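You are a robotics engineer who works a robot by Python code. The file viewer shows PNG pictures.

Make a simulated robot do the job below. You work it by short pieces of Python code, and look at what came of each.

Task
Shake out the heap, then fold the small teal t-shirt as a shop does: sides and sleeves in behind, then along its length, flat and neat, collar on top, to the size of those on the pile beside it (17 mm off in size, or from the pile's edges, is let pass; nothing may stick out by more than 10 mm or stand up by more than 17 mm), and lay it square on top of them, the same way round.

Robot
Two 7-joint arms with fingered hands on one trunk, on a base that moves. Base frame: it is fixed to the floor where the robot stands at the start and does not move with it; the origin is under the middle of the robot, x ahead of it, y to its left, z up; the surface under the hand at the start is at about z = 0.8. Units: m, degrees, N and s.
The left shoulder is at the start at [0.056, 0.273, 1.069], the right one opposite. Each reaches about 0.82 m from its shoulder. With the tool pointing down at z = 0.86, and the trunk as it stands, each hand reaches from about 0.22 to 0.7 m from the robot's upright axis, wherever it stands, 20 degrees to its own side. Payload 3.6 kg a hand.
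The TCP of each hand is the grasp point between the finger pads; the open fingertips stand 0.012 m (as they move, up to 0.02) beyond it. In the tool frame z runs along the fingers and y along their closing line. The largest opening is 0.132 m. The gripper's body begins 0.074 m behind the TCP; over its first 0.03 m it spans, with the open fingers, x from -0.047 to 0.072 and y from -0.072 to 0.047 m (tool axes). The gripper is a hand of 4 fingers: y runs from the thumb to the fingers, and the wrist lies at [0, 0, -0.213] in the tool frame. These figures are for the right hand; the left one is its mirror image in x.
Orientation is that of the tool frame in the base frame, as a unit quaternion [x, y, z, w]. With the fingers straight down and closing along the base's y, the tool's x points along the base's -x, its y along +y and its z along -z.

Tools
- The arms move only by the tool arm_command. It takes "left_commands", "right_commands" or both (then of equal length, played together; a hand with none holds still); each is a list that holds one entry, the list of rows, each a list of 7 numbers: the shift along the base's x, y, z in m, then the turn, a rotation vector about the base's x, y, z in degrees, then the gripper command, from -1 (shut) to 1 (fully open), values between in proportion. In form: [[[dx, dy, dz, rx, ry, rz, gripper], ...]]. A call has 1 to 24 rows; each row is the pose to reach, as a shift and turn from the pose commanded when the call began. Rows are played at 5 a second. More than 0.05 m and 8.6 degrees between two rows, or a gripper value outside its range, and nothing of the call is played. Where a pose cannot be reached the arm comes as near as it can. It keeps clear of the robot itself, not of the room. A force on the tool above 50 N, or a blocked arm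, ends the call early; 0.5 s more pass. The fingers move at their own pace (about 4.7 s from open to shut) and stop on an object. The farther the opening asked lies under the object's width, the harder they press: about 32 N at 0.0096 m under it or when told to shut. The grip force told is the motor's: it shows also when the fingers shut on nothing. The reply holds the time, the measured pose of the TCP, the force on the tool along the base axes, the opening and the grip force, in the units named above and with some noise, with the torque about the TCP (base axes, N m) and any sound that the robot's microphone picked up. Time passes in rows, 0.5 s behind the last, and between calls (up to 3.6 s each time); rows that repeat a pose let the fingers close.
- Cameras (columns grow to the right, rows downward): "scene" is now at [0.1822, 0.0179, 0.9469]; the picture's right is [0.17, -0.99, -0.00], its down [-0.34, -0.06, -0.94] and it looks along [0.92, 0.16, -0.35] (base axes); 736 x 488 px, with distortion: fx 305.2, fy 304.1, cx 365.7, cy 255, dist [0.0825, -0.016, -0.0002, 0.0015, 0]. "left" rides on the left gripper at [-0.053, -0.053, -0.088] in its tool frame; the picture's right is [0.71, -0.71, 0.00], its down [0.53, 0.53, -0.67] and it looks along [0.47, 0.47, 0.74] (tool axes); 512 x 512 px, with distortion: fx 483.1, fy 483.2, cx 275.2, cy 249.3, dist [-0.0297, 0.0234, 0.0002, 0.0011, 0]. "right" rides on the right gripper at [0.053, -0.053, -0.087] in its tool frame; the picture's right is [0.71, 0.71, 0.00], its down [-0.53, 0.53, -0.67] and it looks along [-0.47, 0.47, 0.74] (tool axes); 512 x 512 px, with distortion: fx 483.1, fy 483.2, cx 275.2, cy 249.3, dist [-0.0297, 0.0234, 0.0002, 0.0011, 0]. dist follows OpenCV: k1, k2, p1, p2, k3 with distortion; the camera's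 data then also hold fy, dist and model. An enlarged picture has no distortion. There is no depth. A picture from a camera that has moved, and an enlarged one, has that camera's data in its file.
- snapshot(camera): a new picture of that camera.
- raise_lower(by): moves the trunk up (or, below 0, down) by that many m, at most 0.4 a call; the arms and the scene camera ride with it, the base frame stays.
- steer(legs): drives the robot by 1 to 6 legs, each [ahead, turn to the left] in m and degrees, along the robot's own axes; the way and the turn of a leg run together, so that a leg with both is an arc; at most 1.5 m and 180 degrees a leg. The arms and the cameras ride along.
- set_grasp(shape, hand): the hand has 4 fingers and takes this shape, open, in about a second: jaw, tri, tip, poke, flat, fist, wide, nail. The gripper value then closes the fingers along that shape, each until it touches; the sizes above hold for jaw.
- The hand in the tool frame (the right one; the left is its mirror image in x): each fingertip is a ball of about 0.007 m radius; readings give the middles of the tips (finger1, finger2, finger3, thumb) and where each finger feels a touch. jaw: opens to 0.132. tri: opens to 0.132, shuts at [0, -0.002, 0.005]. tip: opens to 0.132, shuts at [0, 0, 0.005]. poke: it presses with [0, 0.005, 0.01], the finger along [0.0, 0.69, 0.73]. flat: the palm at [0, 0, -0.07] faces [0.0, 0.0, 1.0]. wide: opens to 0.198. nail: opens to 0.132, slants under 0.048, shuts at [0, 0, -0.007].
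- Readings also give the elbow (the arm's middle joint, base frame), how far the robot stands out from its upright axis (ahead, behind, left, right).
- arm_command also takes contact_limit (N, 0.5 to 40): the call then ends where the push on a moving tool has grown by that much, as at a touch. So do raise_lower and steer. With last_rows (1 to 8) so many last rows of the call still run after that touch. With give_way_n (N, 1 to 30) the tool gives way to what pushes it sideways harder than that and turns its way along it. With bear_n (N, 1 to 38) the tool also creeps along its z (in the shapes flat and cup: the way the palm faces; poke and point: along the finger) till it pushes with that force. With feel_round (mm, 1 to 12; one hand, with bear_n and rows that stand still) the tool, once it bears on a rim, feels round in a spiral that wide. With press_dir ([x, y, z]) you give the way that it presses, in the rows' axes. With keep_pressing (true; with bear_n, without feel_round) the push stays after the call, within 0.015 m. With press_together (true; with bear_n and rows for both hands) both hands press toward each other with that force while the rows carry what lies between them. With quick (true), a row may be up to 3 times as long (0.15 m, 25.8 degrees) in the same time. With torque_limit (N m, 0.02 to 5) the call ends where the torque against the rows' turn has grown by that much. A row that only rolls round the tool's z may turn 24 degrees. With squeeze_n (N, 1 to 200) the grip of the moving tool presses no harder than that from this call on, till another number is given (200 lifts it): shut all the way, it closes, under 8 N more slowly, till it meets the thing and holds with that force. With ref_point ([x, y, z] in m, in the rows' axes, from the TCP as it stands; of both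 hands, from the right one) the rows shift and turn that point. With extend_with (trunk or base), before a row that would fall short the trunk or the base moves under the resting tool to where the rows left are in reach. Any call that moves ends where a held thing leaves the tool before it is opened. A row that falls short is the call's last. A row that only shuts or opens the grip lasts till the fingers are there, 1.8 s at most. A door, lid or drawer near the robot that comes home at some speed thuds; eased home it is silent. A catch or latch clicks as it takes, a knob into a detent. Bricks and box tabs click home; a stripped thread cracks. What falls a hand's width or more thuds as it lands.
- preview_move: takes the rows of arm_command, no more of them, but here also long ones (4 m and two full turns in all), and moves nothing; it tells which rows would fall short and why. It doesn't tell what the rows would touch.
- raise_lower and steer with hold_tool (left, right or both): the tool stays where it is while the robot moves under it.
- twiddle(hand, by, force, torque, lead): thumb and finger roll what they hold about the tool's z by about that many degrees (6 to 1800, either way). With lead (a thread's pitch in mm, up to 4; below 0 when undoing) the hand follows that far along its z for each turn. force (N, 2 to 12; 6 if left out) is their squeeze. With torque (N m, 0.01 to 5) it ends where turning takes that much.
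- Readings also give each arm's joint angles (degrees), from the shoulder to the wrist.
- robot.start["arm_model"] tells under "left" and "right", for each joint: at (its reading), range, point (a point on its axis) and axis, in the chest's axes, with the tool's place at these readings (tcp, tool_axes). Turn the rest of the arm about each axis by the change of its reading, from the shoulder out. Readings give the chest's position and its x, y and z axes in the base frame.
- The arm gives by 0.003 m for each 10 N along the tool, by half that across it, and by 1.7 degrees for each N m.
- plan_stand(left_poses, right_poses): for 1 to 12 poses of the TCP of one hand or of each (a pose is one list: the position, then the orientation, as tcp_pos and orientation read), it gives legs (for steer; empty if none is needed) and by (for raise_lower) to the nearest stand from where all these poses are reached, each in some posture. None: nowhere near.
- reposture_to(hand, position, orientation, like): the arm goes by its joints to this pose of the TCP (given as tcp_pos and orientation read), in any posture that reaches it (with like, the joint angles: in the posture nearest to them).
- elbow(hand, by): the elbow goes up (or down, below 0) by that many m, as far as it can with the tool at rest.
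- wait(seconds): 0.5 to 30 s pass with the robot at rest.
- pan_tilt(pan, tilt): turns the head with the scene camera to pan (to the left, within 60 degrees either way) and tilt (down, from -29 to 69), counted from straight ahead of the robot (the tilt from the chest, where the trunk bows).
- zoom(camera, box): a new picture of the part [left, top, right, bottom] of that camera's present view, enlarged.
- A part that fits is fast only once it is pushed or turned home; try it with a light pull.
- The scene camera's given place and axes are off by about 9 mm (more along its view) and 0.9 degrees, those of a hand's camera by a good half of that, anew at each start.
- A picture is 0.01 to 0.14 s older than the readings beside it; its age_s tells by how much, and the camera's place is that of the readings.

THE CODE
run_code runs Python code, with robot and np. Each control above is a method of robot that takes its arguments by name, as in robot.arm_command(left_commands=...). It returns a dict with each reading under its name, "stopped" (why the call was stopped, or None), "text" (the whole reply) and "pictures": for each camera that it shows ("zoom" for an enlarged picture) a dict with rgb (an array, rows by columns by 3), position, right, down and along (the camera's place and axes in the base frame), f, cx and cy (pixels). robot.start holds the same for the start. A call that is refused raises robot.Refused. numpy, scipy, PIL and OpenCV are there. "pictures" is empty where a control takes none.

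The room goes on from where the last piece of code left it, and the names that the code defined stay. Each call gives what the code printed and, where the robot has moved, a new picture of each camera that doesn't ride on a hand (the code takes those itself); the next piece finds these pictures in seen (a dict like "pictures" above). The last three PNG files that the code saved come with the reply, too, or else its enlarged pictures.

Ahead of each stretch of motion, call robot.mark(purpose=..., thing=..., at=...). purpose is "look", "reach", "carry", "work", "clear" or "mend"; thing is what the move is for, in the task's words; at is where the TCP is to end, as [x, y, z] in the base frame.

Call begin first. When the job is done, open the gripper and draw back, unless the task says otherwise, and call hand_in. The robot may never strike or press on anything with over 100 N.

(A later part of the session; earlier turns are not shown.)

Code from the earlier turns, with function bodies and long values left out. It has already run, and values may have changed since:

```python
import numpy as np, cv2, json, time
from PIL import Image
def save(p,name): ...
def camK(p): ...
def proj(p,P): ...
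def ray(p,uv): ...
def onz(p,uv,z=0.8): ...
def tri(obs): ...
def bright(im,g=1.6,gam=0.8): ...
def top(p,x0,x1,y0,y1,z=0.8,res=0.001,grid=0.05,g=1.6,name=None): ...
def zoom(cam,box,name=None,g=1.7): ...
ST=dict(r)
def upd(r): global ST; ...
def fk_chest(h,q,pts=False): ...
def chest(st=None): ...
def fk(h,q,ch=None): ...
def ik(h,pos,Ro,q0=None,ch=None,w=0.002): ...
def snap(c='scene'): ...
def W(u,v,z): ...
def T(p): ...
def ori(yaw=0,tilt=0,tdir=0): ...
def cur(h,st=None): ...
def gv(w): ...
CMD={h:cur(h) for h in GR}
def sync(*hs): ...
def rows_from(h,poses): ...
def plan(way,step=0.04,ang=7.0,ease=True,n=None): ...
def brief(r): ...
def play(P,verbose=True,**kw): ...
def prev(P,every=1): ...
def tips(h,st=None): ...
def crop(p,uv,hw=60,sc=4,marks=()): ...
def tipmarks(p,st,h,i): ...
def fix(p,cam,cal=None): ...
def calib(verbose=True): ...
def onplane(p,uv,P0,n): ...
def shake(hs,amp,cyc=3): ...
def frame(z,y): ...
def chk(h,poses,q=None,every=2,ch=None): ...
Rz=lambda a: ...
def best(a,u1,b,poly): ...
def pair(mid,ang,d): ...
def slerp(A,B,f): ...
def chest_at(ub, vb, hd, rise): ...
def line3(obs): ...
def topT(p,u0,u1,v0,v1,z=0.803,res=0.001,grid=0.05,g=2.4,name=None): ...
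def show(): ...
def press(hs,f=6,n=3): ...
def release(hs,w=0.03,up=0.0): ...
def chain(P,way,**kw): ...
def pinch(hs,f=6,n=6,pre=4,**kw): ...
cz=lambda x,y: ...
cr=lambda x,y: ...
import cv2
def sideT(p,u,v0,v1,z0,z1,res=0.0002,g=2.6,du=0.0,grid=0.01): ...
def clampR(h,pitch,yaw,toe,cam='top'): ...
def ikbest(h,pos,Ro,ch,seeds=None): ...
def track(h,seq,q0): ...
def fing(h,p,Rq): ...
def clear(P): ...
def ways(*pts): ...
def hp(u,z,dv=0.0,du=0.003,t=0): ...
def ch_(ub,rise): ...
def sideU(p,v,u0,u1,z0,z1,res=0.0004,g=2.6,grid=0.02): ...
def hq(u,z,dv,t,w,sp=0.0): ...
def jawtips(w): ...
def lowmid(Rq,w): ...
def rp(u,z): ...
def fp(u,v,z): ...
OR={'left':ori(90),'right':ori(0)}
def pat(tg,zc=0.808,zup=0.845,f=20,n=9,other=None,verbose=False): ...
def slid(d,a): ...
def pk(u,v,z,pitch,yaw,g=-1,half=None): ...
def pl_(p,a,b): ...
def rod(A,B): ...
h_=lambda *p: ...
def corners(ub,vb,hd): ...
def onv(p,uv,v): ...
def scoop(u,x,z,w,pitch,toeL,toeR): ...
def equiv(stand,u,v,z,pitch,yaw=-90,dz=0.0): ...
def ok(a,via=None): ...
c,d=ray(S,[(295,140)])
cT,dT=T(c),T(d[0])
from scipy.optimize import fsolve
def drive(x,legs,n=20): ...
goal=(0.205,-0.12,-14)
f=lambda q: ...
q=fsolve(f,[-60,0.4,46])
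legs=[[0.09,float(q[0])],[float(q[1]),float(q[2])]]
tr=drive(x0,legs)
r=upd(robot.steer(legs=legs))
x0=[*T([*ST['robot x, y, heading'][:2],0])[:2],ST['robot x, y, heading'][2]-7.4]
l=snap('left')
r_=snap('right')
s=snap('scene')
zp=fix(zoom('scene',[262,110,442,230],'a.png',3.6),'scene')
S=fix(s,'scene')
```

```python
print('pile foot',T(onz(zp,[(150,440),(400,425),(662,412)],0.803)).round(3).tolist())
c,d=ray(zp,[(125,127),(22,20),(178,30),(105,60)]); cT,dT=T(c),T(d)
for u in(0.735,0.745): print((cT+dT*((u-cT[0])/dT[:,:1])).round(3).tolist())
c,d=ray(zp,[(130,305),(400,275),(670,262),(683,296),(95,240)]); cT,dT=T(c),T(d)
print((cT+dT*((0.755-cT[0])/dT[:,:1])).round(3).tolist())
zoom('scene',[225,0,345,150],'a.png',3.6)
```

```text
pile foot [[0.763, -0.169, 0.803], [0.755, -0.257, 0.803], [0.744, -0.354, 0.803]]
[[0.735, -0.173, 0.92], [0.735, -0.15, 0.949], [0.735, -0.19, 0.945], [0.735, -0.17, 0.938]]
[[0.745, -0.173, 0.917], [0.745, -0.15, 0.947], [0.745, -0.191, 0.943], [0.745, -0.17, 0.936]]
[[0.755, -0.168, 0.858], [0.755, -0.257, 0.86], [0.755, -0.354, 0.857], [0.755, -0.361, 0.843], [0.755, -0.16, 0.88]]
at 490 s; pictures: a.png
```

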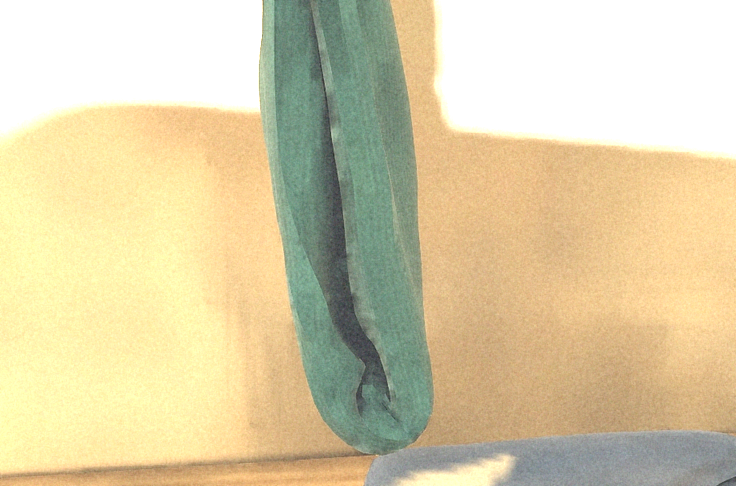

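```python
L=fix(l,'left'); Rr=fix(r_,'right')
print(T(L['position']).round(3),T(Rr['position']).round(3))
for v in(-0.17,-0.18,-0.19): print(v,onv(L,[(215,150),(245,95),(300,42),(345,10),(375,7),(440,15),(505,32)],v).round(3).tolist())
Image.fromarray(sideU(L,-0.18,0.78,1.0,0.86,1.12,res=0.0005,g=2.2)).save('a.png')
r=upd(robot.pan_tilt(pan=8,tilt=14))
s=snap('scene'); Image.fromarray(bright(s['rgb'],2.2)).save('b.png')
```

```text
[ 0.852 -0.228  1.16 ] [ 0.667 -0.164  1.11 ]
-0.17 [[0.928, -0.17, 1.052], [0.949, -0.17, 1.004], [0.976, -0.17, 0.905], [1.002, -0.17, 0.776], [0.991, -0.17, 0.739], [0.94, -0.17, 0.731], [0.886, -0.17, 0.765]]
-0.18 [[0.915, -0.18, 1.071], [0.932, -0.18, 1.031], [0.954, -0.18, 0.949], [0.976, -0.18, 0.843], [0.967, -0.18, 0.812], [0.925, -0.18, 0.805], [0.88, -0.18, 0.833]]
-0.19 [[0.902, -0.19, 1.09], [0.915, -0.19, 1.058], [0.933, -0.19, 0.993], [0.95, -0.19, 0.909], [0.943, -0.19, 0.885], [0.909, -0.19, 0.88], [0.874, -0.19, 0.902]]
at 491 s; pictures: scene, a.png, b.png
```

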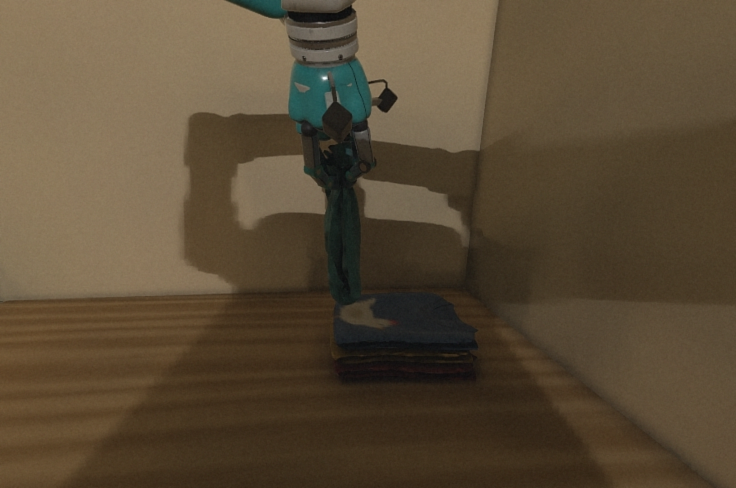

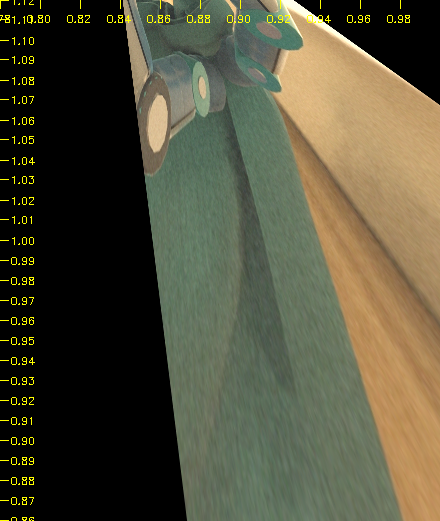

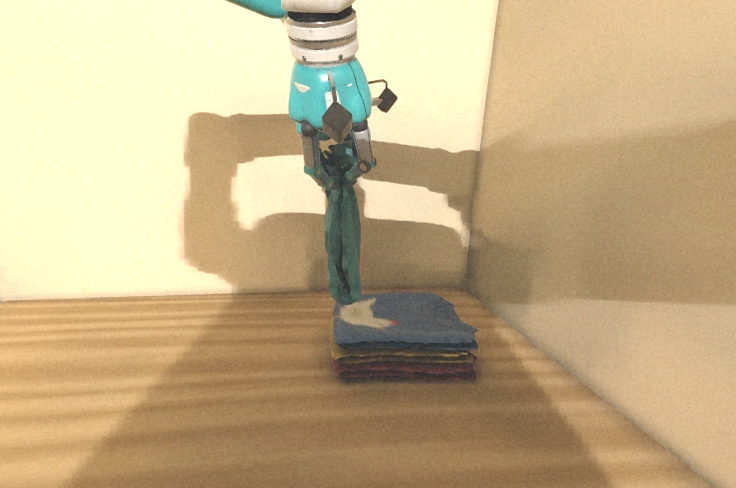

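```python
zq=fix(zoom('scene',[270,150,510,390]),'scene')
im=bright(zq['rgb'],3.2).copy()
for X in list(tips('right'))+[W(0.752,-0.16,0.86),W(0.752,-0.357,0.86),W(0.932,-0.165,0.86),W(0.7915,-0.377,0.855),W(0.8915,-0.379,0.855)]:
    q=proj(zq,[X])[0]; cv2.circle(im,(int(q[0]),int(q[1])),2,(255,0,0),-1)
Image.fromarray(cv2.resize(im,None,fx=1.8,fy=1.8)).save('a.png')
Image.fromarray(sideT(zq,0.745,-0.25,-0.10,0.88,1.13,res=0.0004,g=3.4,grid=0.02)).save('b.png')
```

```text
at 491 s; pictures: a.png, b.png
```

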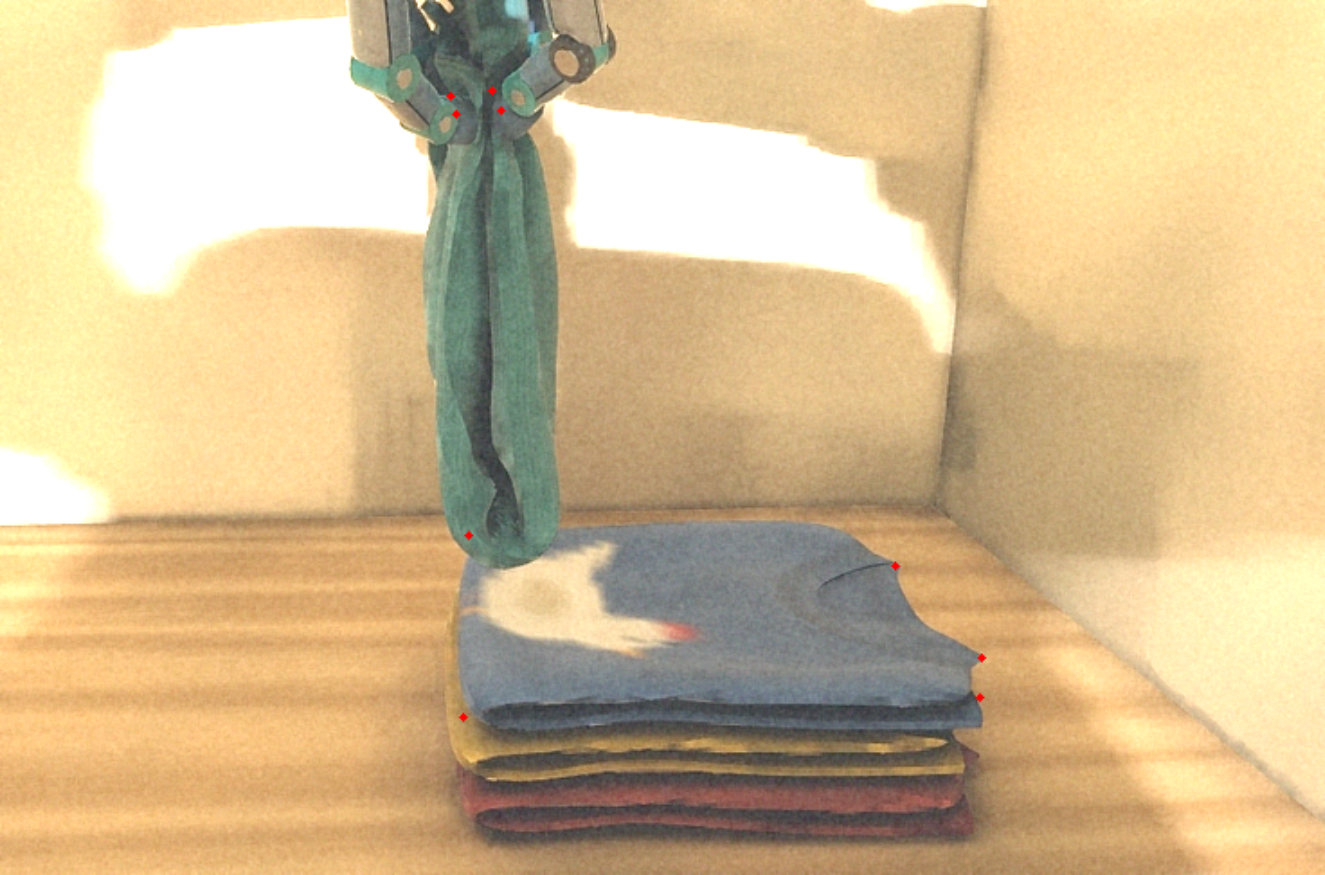

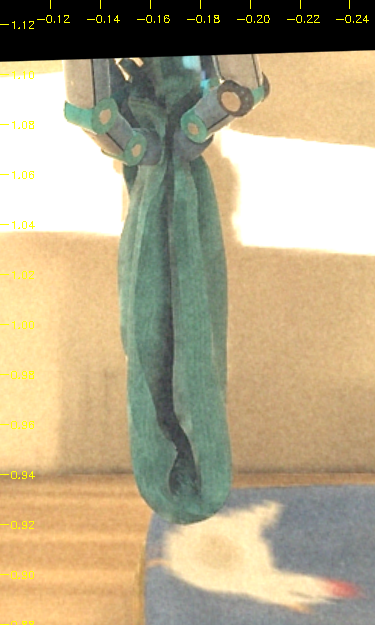

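```python
YW=-91.6; UM=0.836
P=plan(ways(pk(UM,-0.146,1.055,83,YW),pk(UM,-0.147,1.016,85,YW),pk(UM,-0.183,1.010,87,YW)),step=0.011); pv=prev(P)
if 'every row is in reach' in pv['text']:
    r=play(P)
    zq=fix(zoom('scene',[290,200,510,400],'a.png',3.2),'scene')
    l=snap('left'); r_=snap('right')
    Image.fromarray(np.hstack([bright(l['rgb'],2.2),bright(r_['rgb'],2.2)])).save('b.png')
```

```text
every row is in reach
left fingertips at the last pose, as now bent (base frame): [[0.923, -0.074, 1.013], [0.921, -0.06, 1.012], [0.909, -0.061, 1.004], [0.911, -0.076, 1.005]]
right fingertips at the last pose, as now bent (base frame): [[0.785, -0.074, 1.005], [0.797, -0.071, 1.011], [0.798, -0.085, 1.012], [0.785, -0.088, 1.005]]
t=494.2 stopped=None
 left T=[ 0.8991 -0.1848  1.009 ] F=[-0.2, 0.5, 0.0] w=0.0216 gf=23.8 q=[99.1, 28.2, -91.6, 55.8, -97.6, 64.6, -68.8] elbowT=[0.62 0.06 1.23]
 right T=[ 0.7737 -0.1808  1.0089] F=[-0.1, 0.0, -0.2] w=0.0214 gf=23.6 q=[99.4, 10.2, -78.9, 67.6, 64.9, -74.2, 23.8] elbowT=[ 0.49 -0.41  1.21]
 > left joints allow a turn about the tool's z of: [100.0, -240.0]
 > right joints allow a turn about the tool's z of: [150.0, -150.0]
 chest [ 0.212 -0.133  1.156]
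at 494 s; pictures: scene, a.png, b.png
```

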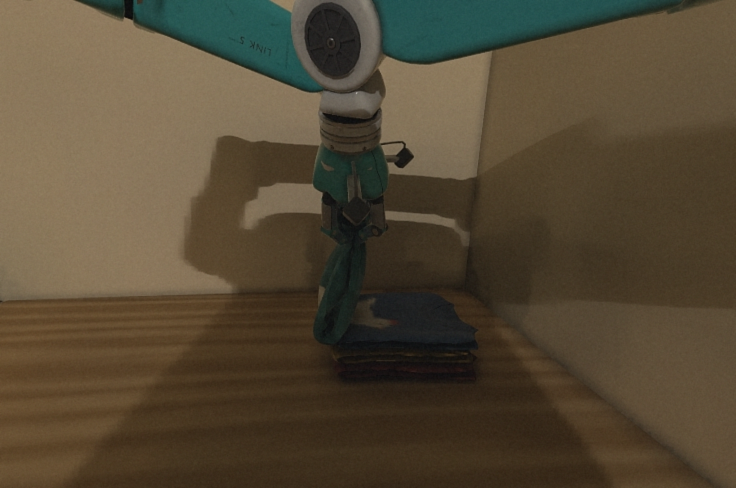

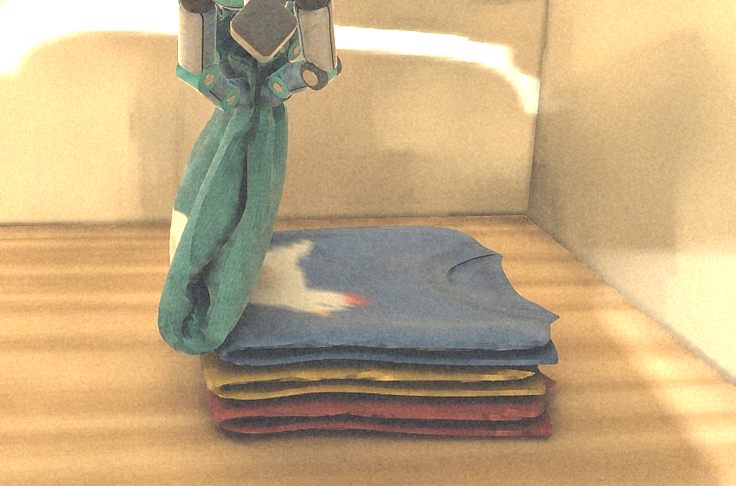

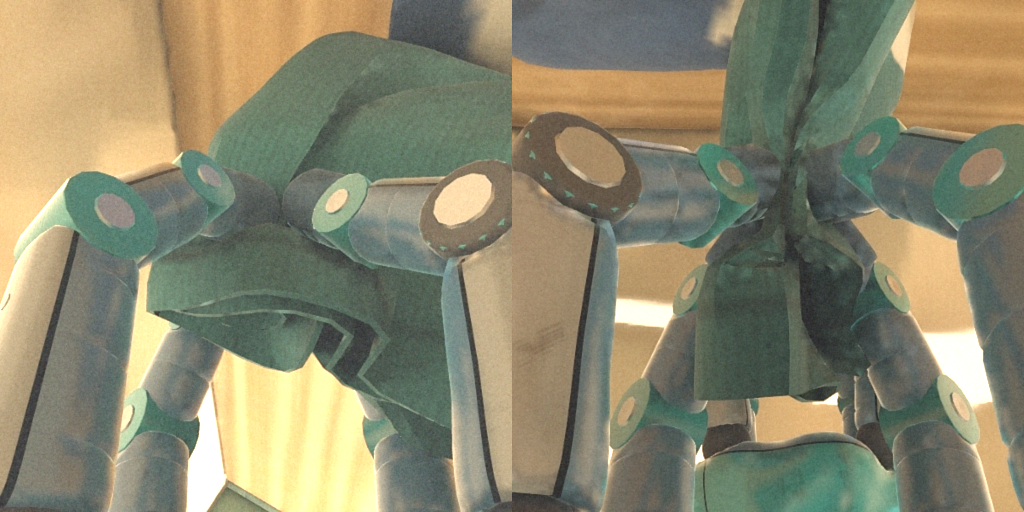

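```python
r=upd(robot.elbow(hand='right',by=0.10)); brief(r); print(r['stands out'])
P=plan(ways(pk(UM,-0.215,0.995,89,YW),pk(UM,-0.243,0.972,91,YW)),step=0.011); pv=prev(P)
chk('right',P['right'],every=2)
```

```text
t=495.6 stopped=None
 left T=[ 0.8991 -0.1851  1.0091] F=[-0.1, 0.4, -0.2] w=0.0216 gf=24.1 q=[99.1, 28.2, -91.7, 55.7, -97.6, 64.6, -68.8] elbowT=[0.62 0.06 1.23]
 right T=[ 0.7737 -0.1812  1.0089] F=[0.1, 0.3, -0.4] w=0.0214 gf=24.1 q=[116.8, 9.5, -105.7, 67.5, 90.4, -54.9, 28.3] elbowT=[ 0.48 -0.38  1.28]
 > right hand out of reach, approached as far as the arm can: row 1
 chest [ 0.212 -0.133  1.157]
[0.71, 0.26, 0.37, 0.35]
every row is in reach
left fingertips at the last pose, as now bent (base frame): [[0.931, -0.133, 0.974], [0.929, -0.12, 0.974], [0.917, -0.12, 0.966], [0.919, -0.135, 0.966]]
right fingertips at the last pose, as now bent (base frame): [[0.793, -0.133, 0.966], [0.804, -0.131, 0.974], [0.806, -0.145, 0.974], [0.793, -0.147, 0.966]]
[ 0.77 -0.19  1.01] [ 117.   10. -106.   69.   90.  -54.   29.] 0.0 0.0 [ 0.48 -0.38  1.28]
[ 0.77 -0.2   1.  ] [ 115.   13. -107.   72.   88.  -52.   30.] 0.0 0.0 [ 0.48 -0.4   1.28]
[ 0.77 -0.22  0.99] [ 114.   16. -108.   75.   86.  -49.   32.] 0.0 0.0 [ 0.48 -0.42  1.28]
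[ 0.77 -0.24  0.98] [ 113.   18. -110.   77.   84.  -47.   34.] 0.0 0.0 [ 0.48 -0.43  1.28]
[ 0.77 -0.24  0.97] [ 112.   19. -110.   78.   83.  -46.   34.] 0.0 0.0 [ 0.48 -0.43  1.28]
at 496 s; pictures: scene
```

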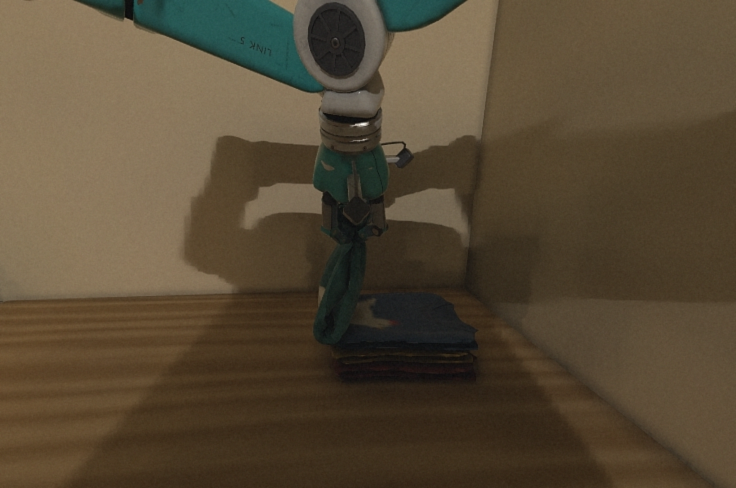

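```python
P=plan(ways(pk(UM,-0.218,0.993,89,YW)),step=0.011)
r=play(P); print(r['stands out'])
zq=fix(zoom('scene',[290,200,510,400],'a.png',3.2),'scene')
def simturn(dh,rise=0.115):
    x0=[*T([*ST['robot x, y, heading'][:2],0])[:2],ST['robot x, y, heading'][2]-7.4]
    ch=chest_at(x0[0],x0[1],x0[2]+dh,rise); return ch
for dh in(-6,-10):
    for h in OR: print(dh,h,track(h,[('hold',*CMD[h],simturn(dh))],ST[h+'_joint angles'])[0])
```

```text
t=497.2 stopped=None
 left T=[ 0.8992 -0.2197  0.9929] F=[-0.2, 0.1, -0.1] w=0.0216 gf=24.3 q=[98.7, 17.9, -92.0, 42.5, -97.2, 65.7, -72.5] elbowT=[0.61 0.01 1.21]
 right T=[ 0.774  -0.2155  0.9923] F=[0.1, 0.3, -0.2] w=0.0214 gf=23.7 q=[115.5, 15.0, -108.7, 74.0, 87.9, -49.5, 30.8] elbowT=[ 0.48 -0.41  1.28]
 > left joints allow a turn about the tool's z of: [100.0, -240.0]
 > right joints allow a turn about the tool's z of: [140.0, -150.0]
 chest [ 0.212 -0.133  1.156]
[0.72, 0.26, 0.34, 0.35]
-6 left hold   q=[  98.   31.  -94.   59. -100.   67.  -63.] e=0.0000/0.0 elbow=[0.65 0.03 1.22] wrist=[ 0.79 -0.21  1.18]
-6 right hold   q=[ 115.    7. -105.   64.   91.  -50.   22.] e=0.0000/0.0 elbow=[ 0.45 -0.4   1.26] wrist=[ 0.65 -0.21  1.17]
-10 left hold   q=[  98.   39.  -95.   67. -101.   67.  -58.] e=0.0000/0.0 elbow=[0.67 0.04 1.23] wrist=[ 0.79 -0.21  1.18]
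-10 right hold   q=[ 114.    1. -103.   56.   93.  -51.   16.] e=0.0000/0.0 elbow=[ 0.44 -0.38  1.25] wrist=[ 0.65 -0.21  1.17]
at 497 s; pictures: scene, a.png
```

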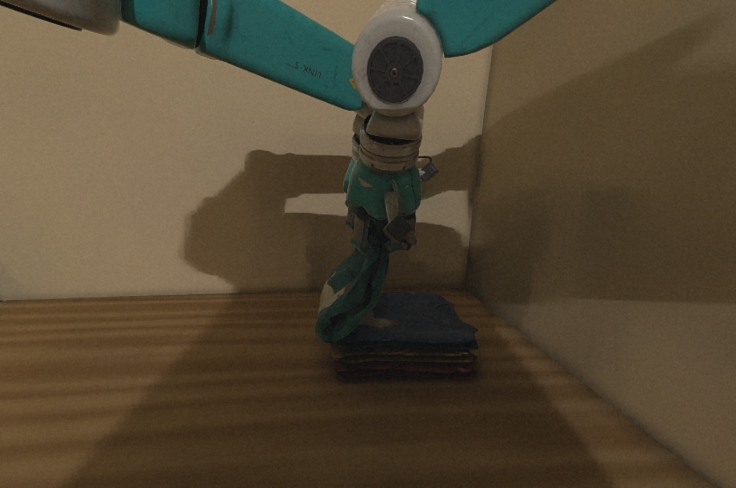

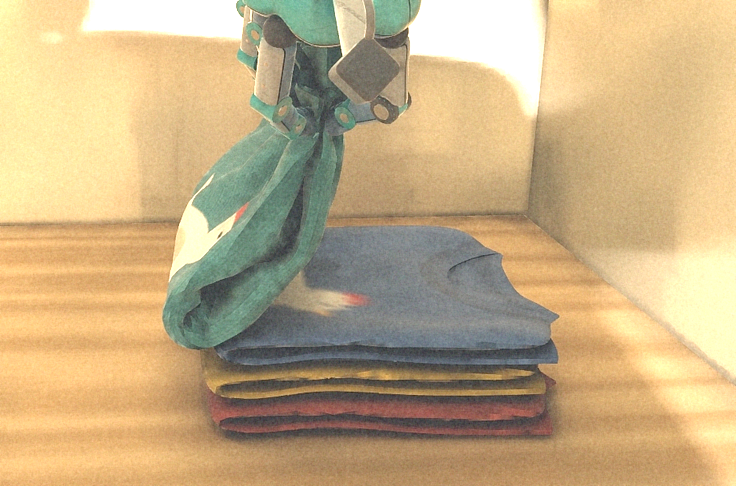

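```python
r=upd(robot.steer(legs=[[0,-8]],hold_tool='both')); brief(r); sync()
x0=[*T([*ST['robot x, y, heading'][:2],0])[:2],ST['robot x, y, heading'][2]-7.4]; print(x0)
TOE={'left':-30,'right':32}
P=plan(ways(pk(UM,-0.245,0.972,92,YW),pk(UM,-0.268,0.950,94,YW)),step=0.011); pv=prev(P)
q=chk('right',P['right'],every=2)
```

```text
t=499.4 stopped=None
 left T=[ 0.8974 -0.2201  0.9925] F=[0.1, 0.4, -0.4] w=0.0216 gf=24.2 q=[98.3, 29.3, -94.0, 57.2, -99.4, 66.6, -63.3] elbowT=[0.64 0.03 1.22]
 right T=[ 0.7723 -0.2158  0.9925] F=[0.2, 0.2, -0.4] w=0.0214 gf=24.2 q=[114.3, 8.9, -105.1, 66.7, 88.8, -50.1, 24.4] elbowT=[ 0.45 -0.4   1.27]
 > cut short: leg 1
 chest [ 0.212 -0.128  1.156]
[np.float64(0.20470083209114126), np.float64(-0.12581243714829787), -20.200000000000003]
every row is in reach
left fingertips at the last pose, as now bent (base frame): [[0.934, -0.158, 0.952], [0.932, -0.145, 0.953], [0.92, -0.144, 0.945], [0.922, -0.16, 0.944]]
right fingertips at the last pose, as now bent (base frame): [[0.796, -0.158, 0.945], [0.807, -0.157, 0.953], [0.809, -0.171, 0.952], [0.796, -0.172, 0.945]]
[ 0.77 -0.22  0.99] [ 113.    9. -105.   67.   89.  -50.   24.] 0.0 0.0 [ 0.46 -0.4   1.26]
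[ 0.77 -0.23  0.98] [ 111.   11. -105.   68.   89.  -48.   22.] 0.0 0.0 [ 0.46 -0.42  1.26]
[ 0.77 -0.25  0.97] [ 110.   14. -106.   69.   89.  -46.   22.] 0.0 0.0 [ 0.46 -0.43  1.25]
[ 0.77 -0.26  0.95] [ 108.   15. -107.   70.   88.  -43.   22.] 0.0 0.0 [ 0.46 -0.44  1.25]
[ 0.77 -0.27  0.95] [ 107.   16. -107.   71.   87.  -43.   22.] 0.0 0.0 [ 0.46 -0.45  1.24]
at 499 s; pictures: scene
```

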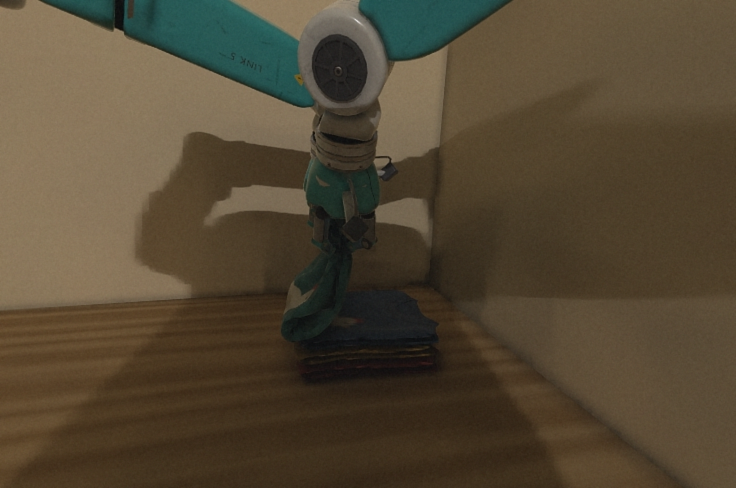

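```python
TOE={'left':-31,'right':32}
def rep(r): 
    x0=[*T([*ST['robot x, y, heading'][:2],0])[:2].round(3),round(ST['robot x, y, heading'][2]-7.4,1)]
    print('base',x0,'L',T(r['left_tcp_pos']).round(4),'R',T(r['right_tcp_pos']).round(4),'elbow',T(r['right_elbow']).round(3),r['right_joint angles'],'q4L',r['left_joint angles'][3],r['stopped'],[x for x in r['text'].split('\n') if 'short' in x or 'reach' in x or 'bump' in x])
r=play(plan(ways(pk(UM,-0.246,0.970,91,YW)),step=0.011),verbose=False); rep(r)
r=upd(robot.steer(legs=[[0,-4.5]],hold_tool='both')); sync(); rep(r)
zq=fix(zoom('scene',[240,200,460,400],'a.png',3.2),'scene')
l=snap('left'); Image.fromarray(bright(l['rgb'],2.4)).save('b.png')
```

```text
base [np.float64(0.205), np.float64(-0.126), -20.3] L [ 0.8992 -0.2473  0.97  ] R [ 0.7732 -0.2442  0.9696] elbow [ 0.457 -0.424  1.255] [110.4, 12.4, -105.4, 68.3, 88.4, -47.7, 22.5] q4L 46.2 None []
base [np.float64(0.207), np.float64(-0.12), -24.5] L [ 0.8978 -0.2467  0.9702] R [ 0.7719 -0.2429  0.9704] elbow [ 0.439 -0.413  1.24 ] [109.3, 7.2, -102.2, 61.8, 89.8, -48.5, 16.0] q4L 57.3 None []
at 504 s; pictures: scene, a.png, b.png
```

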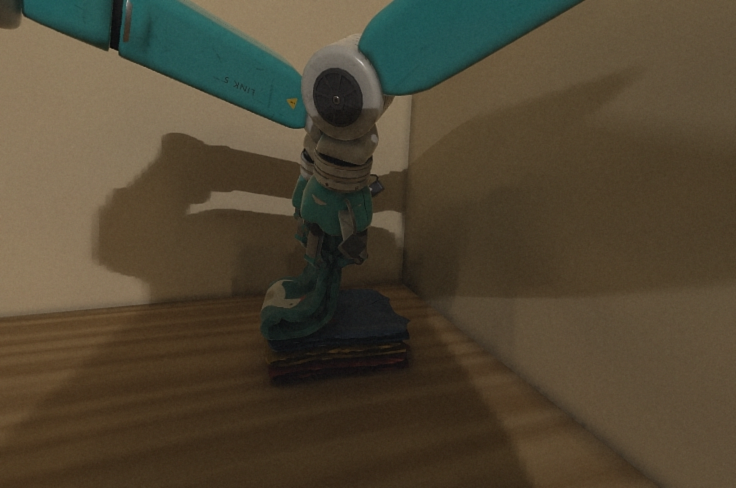

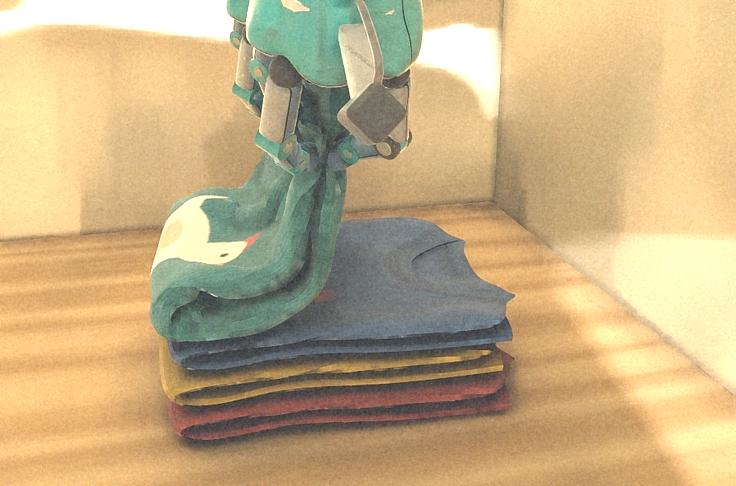

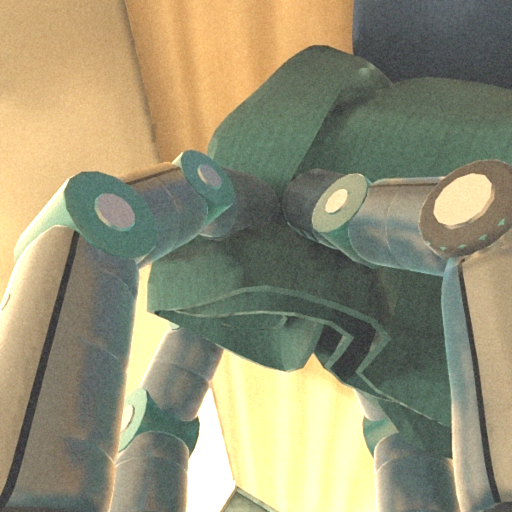

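```python
L=fix(snap('left'),'left'); print(T(L['position']).round(3))
for z in(0.85,0.86): print('pile far edge',T(onz(L,[(354,5),(353,50)],z)).round(3).tolist())
for z in(0.88,0.89,0.90): print('pkg far edge',T(onz(L,[(322,45),(300,48)],z)).round(3).tolist())
for v in(-0.25,-0.26): print(v,onv(L,[(322,45),(300,48),(255,85),(215,135)],v).round(3).tolist())
print('blue near top',T(onz(zq,[(200,343),(300,337),(400,333)],0.860)).round(3).tolist())
print('pkg near bottom',T(onz(zq,[(190,341),(250,335)],0.864)).round(3).tolist())
c,d=ray(zq,[(150,310),(152,272),(165,345)]); cT,dT=T(c),T(d)
print((cT+dT*((np.array([[0.757],[0.83],[0.757]])-cT[0])/dT[:,:1])).round(3).tolist())
zoom('scene',[250,290,370,370],'a.png',3.8)
r_=snap('right'); Image.fromarray(bright(r_['rgb'],2.6)).save('b.png')
```

```text
[ 0.852 -0.321  1.042]
pile far edge [[0.932, -0.265, 0.85], [0.931, -0.248, 0.85]]
pile far edge [[0.928, -0.268, 0.86], [0.927, -0.252, 0.86]]
pkg far edge [[0.931, -0.259, 0.88], [0.94, -0.257, 0.88]]
pkg far edge [[0.926, -0.263, 0.89], [0.935, -0.261, 0.89]]
pkg far edge [[0.922, -0.267, 0.9], [0.93, -0.265, 0.9]]
-0.25 [[0.943, -0.25, 0.856], [0.95, -0.25, 0.863], [0.946, -0.25, 0.903], [0.937, -0.25, 0.939]]
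-0.26 [[0.93, -0.26, 0.882], [0.936, -0.26, 0.888], [0.933, -0.26, 0.922], [0.925, -0.26, 0.954]]
blue near top [[0.77, -0.177, 0.86], [0.763, -0.232, 0.86], [0.754, -0.289, 0.86]]
pkg near bottom [[0.766, -0.172, 0.864], [0.765, -0.204, 0.864]]
[[0.757, -0.153, 0.89], [0.83, -0.151, 0.88], [0.757, -0.159, 0.868]]
at 504 s; pictures: a.png, b.png
```

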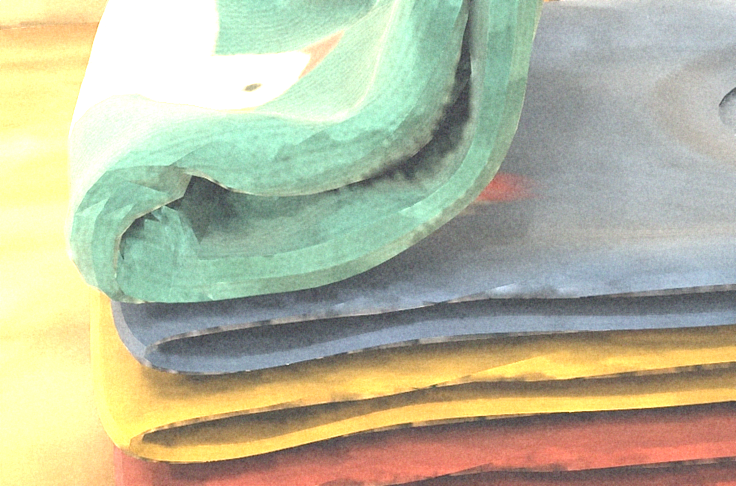

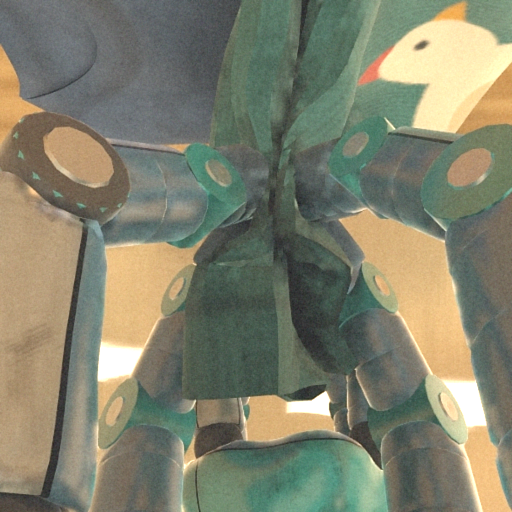

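```python
UM=0.834
r=play(plan(ways(pk(UM,-0.270,0.947,93,YW)),step=0.011),verbose=False); rep(r)
r=upd(robot.elbow(hand='right',by=0.05)); rep(r)
P=plan(ways(pk(0.833,-0.295,0.920,94,YW)),step=0.011); pv=prev(P); chk('right',P['right'],every=9)
```

```text
base [np.float64(0.207), np.float64(-0.12), -24.6] L [ 0.8968 -0.2719  0.9471] R [ 0.7712 -0.2688  0.9465] elbow [ 0.439 -0.436  1.228] [106.0, 10.4, -103.2, 64.4, 87.6, -45.1, 16.4] q4L 45.7 None []
base [np.float64(0.207), np.float64(-0.12), -24.6] L [ 0.8968 -0.2719  0.9475] R [ 0.771  -0.2681  0.9469] elbow [ 0.436 -0.414  1.255] [112.7, 7.9, -114.8, 64.2, 100.1, -37.0, 15.6] q4L 45.6 None ['right hand out of reach, approached as far as the arm can: row 1']
every row is in reach
left fingertips at the last pose, as now bent (base frame): [[0.934, -0.186, 0.922], [0.932, -0.173, 0.923], [0.92, -0.172, 0.915], [0.922, -0.187, 0.913]]
right fingertips at the last pose, as now bent (base frame): [[0.797, -0.186, 0.915], [0.808, -0.185, 0.922], [0.809, -0.199, 0.921], [0.796, -0.2, 0.914]]
[ 0.77 -0.27  0.94] [ 112.    8. -115.   64.  100.  -36.   15.] 0.0 0.0 [ 0.44 -0.42  1.25]
[ 0.77 -0.29  0.92] [ 109.   10. -117.   65.   98.  -33.   15.] 0.0 0.0 [ 0.44 -0.43  1.24]
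at 507 s; pictures: scene
```

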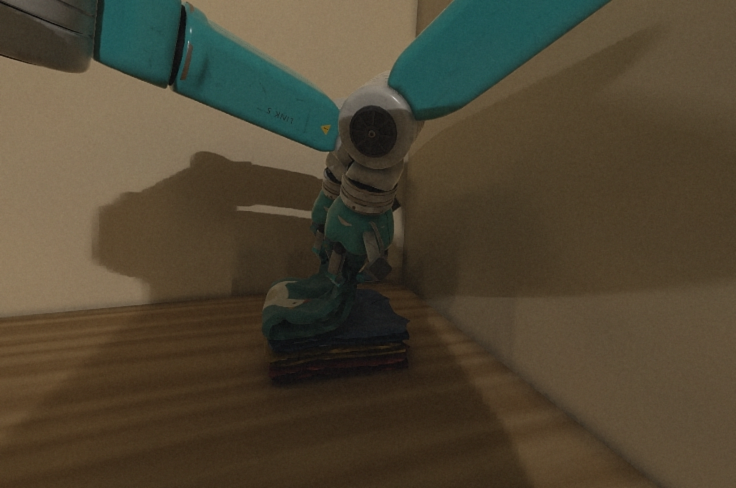

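```python
r=play(P,verbose=False); rep(r)
r=upd(robot.elbow(hand='right',by=0.04)); rep(r)
zq=fix(zoom('scene',[240,240,440,390],'a.png',3.4),'scene')
c,d=ray(zq,[(85,310)]); 
TOE={'left':-32,'right':33}
P=plan(ways(pk(0.833,-0.316,0.897,94,YW)),step=0.009); pv=prev(P); chk('right',P['right'],every=9); chk('left',P['left'],every=9)
```

```text
base [np.float64(0.207), np.float64(-0.12), -24.5] L [ 0.8956 -0.2967  0.9202] R [ 0.7697 -0.294   0.9199] elbow [ 0.437 -0.429  1.243] [110.1, 9.7, -117.9, 65.7, 98.4, -32.3, 16.4] q4L 26.8 None []
base [np.float64(0.207), np.float64(-0.12), -24.5] L [ 0.8957 -0.2962  0.9203] R [ 0.7699 -0.2938  0.9198] elbow [ 0.437 -0.424  1.247] [111.2, 9.1, -119.9, 65.6, 100.9, -31.0, 15.8] q4L 27.0 None ['right hand out of reach, approached as far as the arm can: row 1']
left hand would fall short: row 3, 4, 5 (row 3: the arm is stretched; short by 0.007 m and 0.0 degrees; the last pose is in reach with the trunk moved by -0.05 m; with extend_with the robot looks for a place from which the rows are in reach)
left fingertips at the last pose, as now bent (base frame): [[0.937, -0.207, 0.899], [0.935, -0.193, 0.9], [0.923, -0.193, 0.891], [0.925, -0.208, 0.89]]
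right fingertips at the last pose, as now bent (base frame): [[0.799, -0.207, 0.892], [0.811, -0.206, 0.899], [0.812, -0.22, 0.898], [0.799, -0.221, 0.891]]
[ 0.77 -0.3   0.92] [ 110.    9. -120.   65.  101.  -31.   15.] 0.0 0.0 [ 0.44 -0.43  1.24]
[ 0.77 -0.31  0.9 ] [ 109.   10. -123.   66.   98.  -27.   17.] 0.0 0.0 [ 0.44 -0.43  1.23]
[ 0.9  -0.3   0.92] [  91.    6.  -96.   21. -100.   65.  -73.] 0.0 0.0 [ 0.6  -0.09  1.14]
[ 0.9  -0.32  0.9 ] [  89.   -0.  -93.   11. -103.   61.  -76.] 0.0065 1.7 [ 0.58 -0.11  1.12]
at 510 s; pictures: scene, a.png
```

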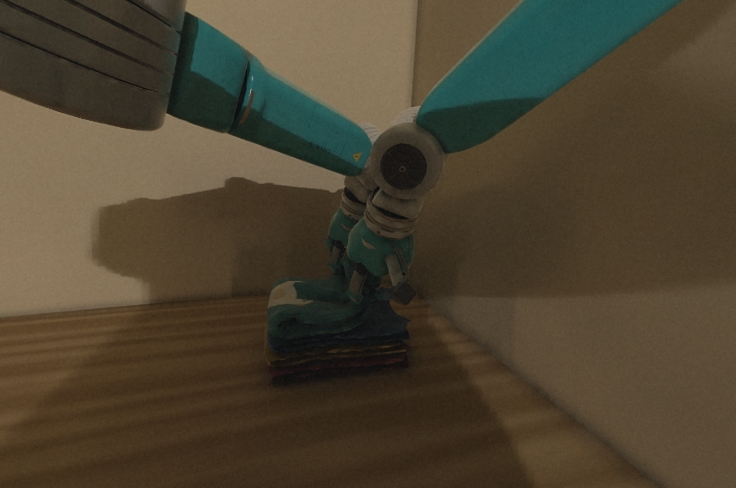

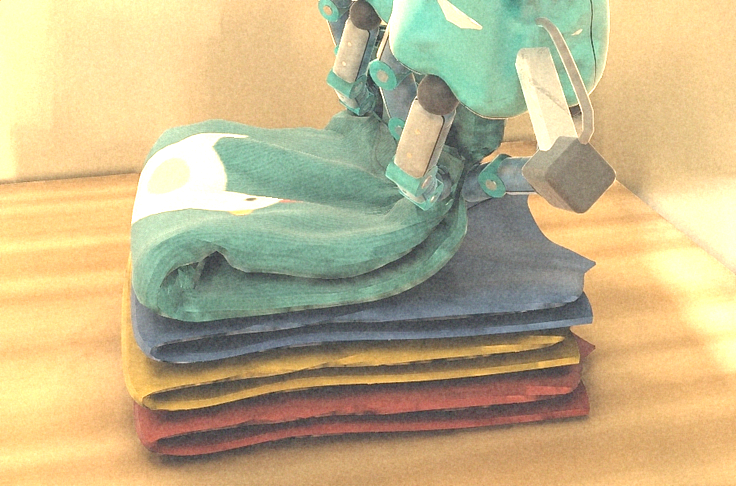

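```python
r=upd(robot.raise_lower(by=-0.06,hold_tool='both')); sync(); rep(r); print(T(r['chest position']))
for pt in(98,95,92):
    P=plan(ways(pk(0.833,-0.313,0.897,pt,YW)),step=0.009); print(pt); pv=prev(P); chk('right',P['right'][-1:],every=9); chk('left',P['left'][-1:],every=9)
```

```text
base [np.float64(0.207), np.float64(-0.12), -24.5] L [ 0.8958 -0.2968  0.921 ] R [ 0.7699 -0.2937  0.9206] elbow [ 0.43  -0.434  1.227] [118.3, 13.9, -116.5, 69.7, 105.1, -35.3, 12.8] q4L 36.7 None []
[ 0.21723326 -0.12481828  1.0962    ]
98
left hand would fall short: row 5 (row 5: the arm is stretched; short by 0.005 m and 1.0 degrees; the last pose is in reach with the trunk moved by -0.05 m; with extend_with the robot looks for a place from which the rows are in reach)
left fingertips at the last pose, as now bent (base frame): [[0.936, -0.204, 0.898], [0.934, -0.191, 0.899], [0.923, -0.189, 0.891], [0.924, -0.205, 0.889]]
right fingertips at the last pose, as now bent (base frame): [[0.799, -0.203, 0.892], [0.81, -0.202, 0.899], [0.812, -0.216, 0.897], [0.799, -0.217, 0.89]]
[ 0.77 -0.31  0.9 ] [ 115.   17. -118.   71.  103.  -29.   14.] 0.0 0.0 [ 0.43 -0.46  1.21]
[ 0.77 -0.31  0.9 ] [ 115.   17. -118.   71.  103.  -29.   14.] 0.0 0.0 [ 0.43 -0.46  1.21]
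[ 0.9  -0.31  0.9 ] [  96.    1.  -94.   11. -101.   70.  -79.] 0.0034 1.0 [ 0.58 -0.12  1.1 ]
[ 0.9  -0.31  0.9 ] [  96.    1.  -92.   11. -102.   70.  -79.] 0.0034 1.0 [ 0.58 -0.12  1.1 ]
95
every row is in reach
left fingertips at the last pose, as now bent (base frame): [[0.936, -0.204, 0.898], [0.934, -0.191, 0.899], [0.923, -0.19, 0.891], [0.924, -0.205, 0.889]]
right fingertips at the last pose, as now bent (base frame): [[0.799, -0.204, 0.892], [0.81, -0.202, 0.899], [0.812, -0.216, 0.898], [0.799, -0.218, 0.89]]
[ 0.77 -0.31  0.9 ] [ 116.   15. -119.   71.  102.  -30.   15.] 0.0 0.0 [ 0.43 -0.45  1.21]
[ 0.77 -0.31  0.9 ] [ 116.   15. -119.   71.  102.  -30.   15.] 0.0 0.0 [ 0.43 -0.45  1.21]
[ 0.9  -0.31  0.9 ] [ 96.   3. -95.  14. -98.  69. -77.] 0.0001 0.0 [ 0.59 -0.11  1.1 ]
[ 0.9  -0.31  0.9 ] [ 96.   2. -95.  12. -98.  69. -78.] 0.0 0.0 [ 0.59 -0.12  1.1 ]
92
every row is in reach
left fingertips at the last pose, as now bent (base frame): [[0.936, -0.204, 0.898], [0.934, -0.19, 0.898], [0.923, -0.19, 0.89], [0.924, -0.205, 0.89]]
right fingertips at the last pose, as now bent (base frame): [[0.799, -0.204, 0.891], [0.81, -0.202, 0.899], [0.812, -0.216, 0.898], [0.799, -0.218, 0.891]]
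[ 0.77 -0.31  0.9 ] [ 117.   13. -120.   70.  101.  -32.   15.] 0.0 0.0 [ 0.43 -0.44  1.22]
[ 0.77 -0.31  0.9 ] [ 117.   13. -120.   70.  101.  -32.   15.] 0.0 0.0 [ 0.43 -0.44  1.22]
[ 0.9  -0.31  0.9 ] [ 97.  10. -95.  28. -99.  67. -69.] 0.0 0.0 [ 0.61 -0.09  1.11]
[ 0.9  -0.31  0.9 ] [ 97.  10. -95.  28. -99.  67. -69.] 0.0 0.0 [ 0.61 -0.09  1.11]
at 516 s; pictures: scene
```

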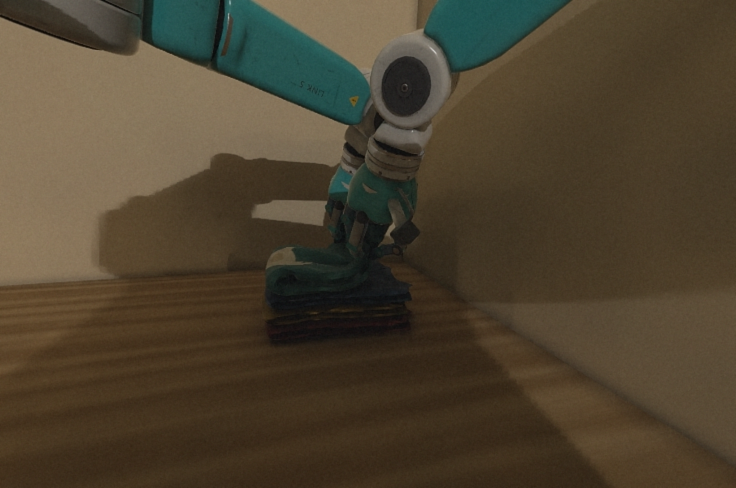

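```python
r=upd(robot.elbow(hand='right',by=0.04)); rep(r)
P=plan(ways(pk(0.833,-0.312,0.898,93.5,YW)),step=0.008); pv=prev(P); q=chk('right',P['right'][-1:],every=9)
if 'every row is in reach' in pv['text'] and T(fk('right',q)[2][3])[1]>-0.44:
    r=play(P); rep(r)
zq=fix(zoom('scene',[245,215,435,355],'a.png',3.6),'scene')
l=snap('left'); r_=snap('right')
Image.fromarray(np.hstack([bright(l['rgb'],2.4),bright(r_['rgb'],2.4)])).save('b.png')
```

```text
base [np.float64(0.207), np.float64(-0.12), -24.5] L [ 0.8958 -0.297   0.9205] R [ 0.7699 -0.2936  0.9202] elbow [ 0.429 -0.429  1.23 ] [119.6, 13.3, -118.4, 69.7, 107.6, -34.0, 12.0] q4L 36.8 None ['right hand out of reach, approached as far as the arm can: row 1']
every row is in reach
left fingertips at the last pose, as now bent (base frame): [[0.936, -0.203, 0.899], [0.934, -0.189, 0.9], [0.923, -0.189, 0.891], [0.924, -0.204, 0.89]]
right fingertips at the last pose, as now bent (base frame): [[0.799, -0.203, 0.892], [0.81, -0.201, 0.9], [0.812, -0.215, 0.899], [0.799, -0.217, 0.892]]
[ 0.77 -0.31  0.9 ] [ 118.   13. -121.   71.  105.  -30.   14.] 0.0 0.0 [ 0.43 -0.44  1.22]
[ 0.77 -0.31  0.9 ] [ 118.   13. -121.   71.  105.  -30.   14.] 0.0 0.0 [ 0.43 -0.44  1.22]
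t=519.7 stopped=None
 left T=[ 0.8962 -0.3138  0.8973] F=[-0.3, 1.1, 1.1] w=0.0216 gf=23.9 q=[96.9, 8.6, -95.6, 25.6, -99.4, 68.3, -70.7] elbowT=[ 0.61 -0.09  1.11]
 right T=[ 0.77   -0.3103  0.897 ] F=[0.3, 0.8, 0.5] w=0.0214 gf=23.7 q=[118.0, 13.5, -122.0, 71.0, 105.2, -29.3, 13.8] elbowT=[ 0.43 -0.44  1.22]
 > left joints allow a turn about the tool's z of: [100.0, -240.0]
 > right joints allow a turn about the tool's z of: [50.0, -150.0]
 chest [ 0.217 -0.125  1.096]
base [np.float64(0.207), np.float64(-0.12), -24.5] L [ 0.8962 -0.3138  0.8973] R [ 0.77   -0.3103  0.897 ] elbow [ 0.432 -0.435  1.222] [118.0, 13.5, -122.0, 71.0, 105.2, -29.3, 13.8] q4L 25.6 None []
at 522 s; pictures: scene, a.png, b.png
```

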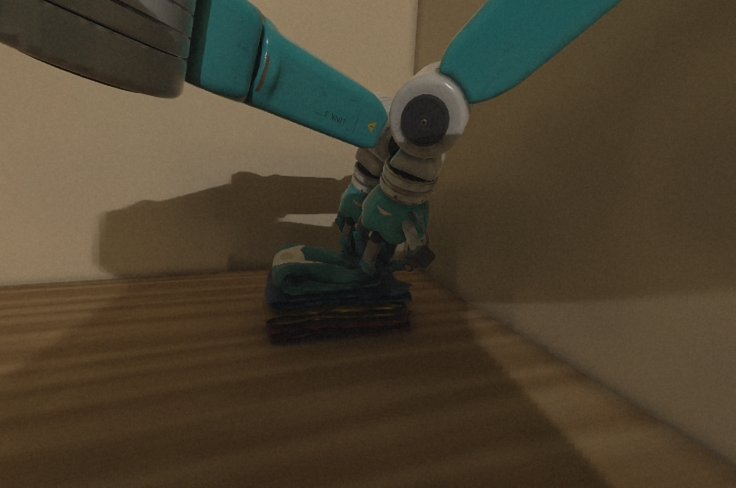

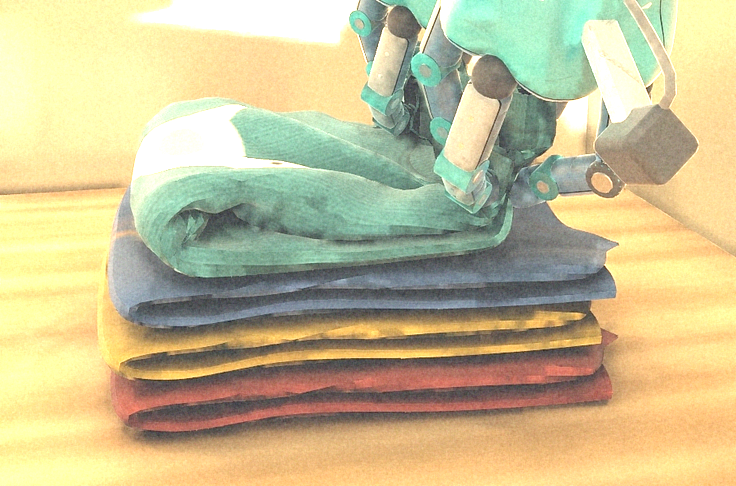

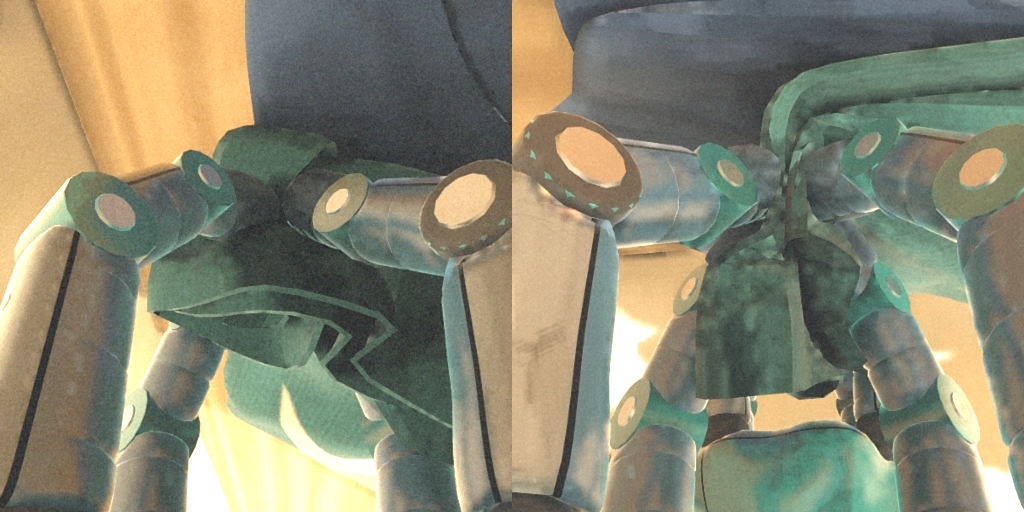

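```python
L=fix(l,'left'); Rr=fix(r_,'right'); print(T(L['position']).round(3),T(Rr['position']).round(3))
print('pile far',T(onz(L,[(246,20),(247,110)],0.853)).round(3).tolist())
for z in(0.866,0.875): print('pkg far',z,T(onz(L,[(250,126),(222,135),(215,150)],z)).round(3).tolist())
print('pile near (R cam)',T(onz(Rr,[(80,18),(180,10),(300,2)],0.857)).round(3).tolist())
for z in(0.862,0.868): print('pkg near',z,T(onz(Rr,[(290,72),(370,55),(500,40)],z)).round(3).tolist())
print('scene blue near',T(onz(zq,[(160,299),(330,287),(560,277)],0.860)).round(3).tolist())
print('scene pkg near',T(onz(zq,[(200,277),(330,272),(480,252)],0.863)).round(3).tolist())
c,d=ray(zq,[(133,215),(132,190),(108,260),(115,215),(225,100),(200,170)]); cT,dT=T(c),T(d)
print((cT+dT*((np.array([[0.775],[0.83],[0.78],[0.86],[0.92],[0.78]])-cT[0])/dT[:,:1])).round(3).tolist())
```

```text
[ 0.849 -0.392  0.964] [ 0.671 -0.314  0.931]
pile far [[0.931, -0.346, 0.853], [0.934, -0.318, 0.853]]
pkg far 0.866 [[0.924, -0.322, 0.866], [0.935, -0.316, 0.866], [0.939, -0.309, 0.866]]
pkg far 0.875 [[0.917, -0.328, 0.875], [0.927, -0.323, 0.875], [0.93, -0.317, 0.875]]
pile near (R cam) [[0.752, -0.349, 0.857], [0.752, -0.329, 0.857], [0.752, -0.304, 0.857]]
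pkg near 0.862 [[0.768, -0.307, 0.862], [0.764, -0.289, 0.862], [0.761, -0.26, 0.862]]
pkg near 0.868 [[0.759, -0.307, 0.868], [0.756, -0.291, 0.868], [0.754, -0.265, 0.868]]
scene blue near [[0.759, -0.178, 0.86], [0.757, -0.241, 0.86], [0.746, -0.332, 0.86]]
scene pkg near [[0.771, -0.193, 0.863], [0.765, -0.243, 0.863], [0.774, -0.307, 0.863]]
[[0.775, -0.17, 0.888], [0.83, -0.169, 0.882], [0.78, -0.16, 0.869], [0.86, -0.161, 0.863], [0.92, -0.216, 0.902], [0.78, -0.195, 0.903]]
at 522 s; pictures: none, as the robot has not moved
```

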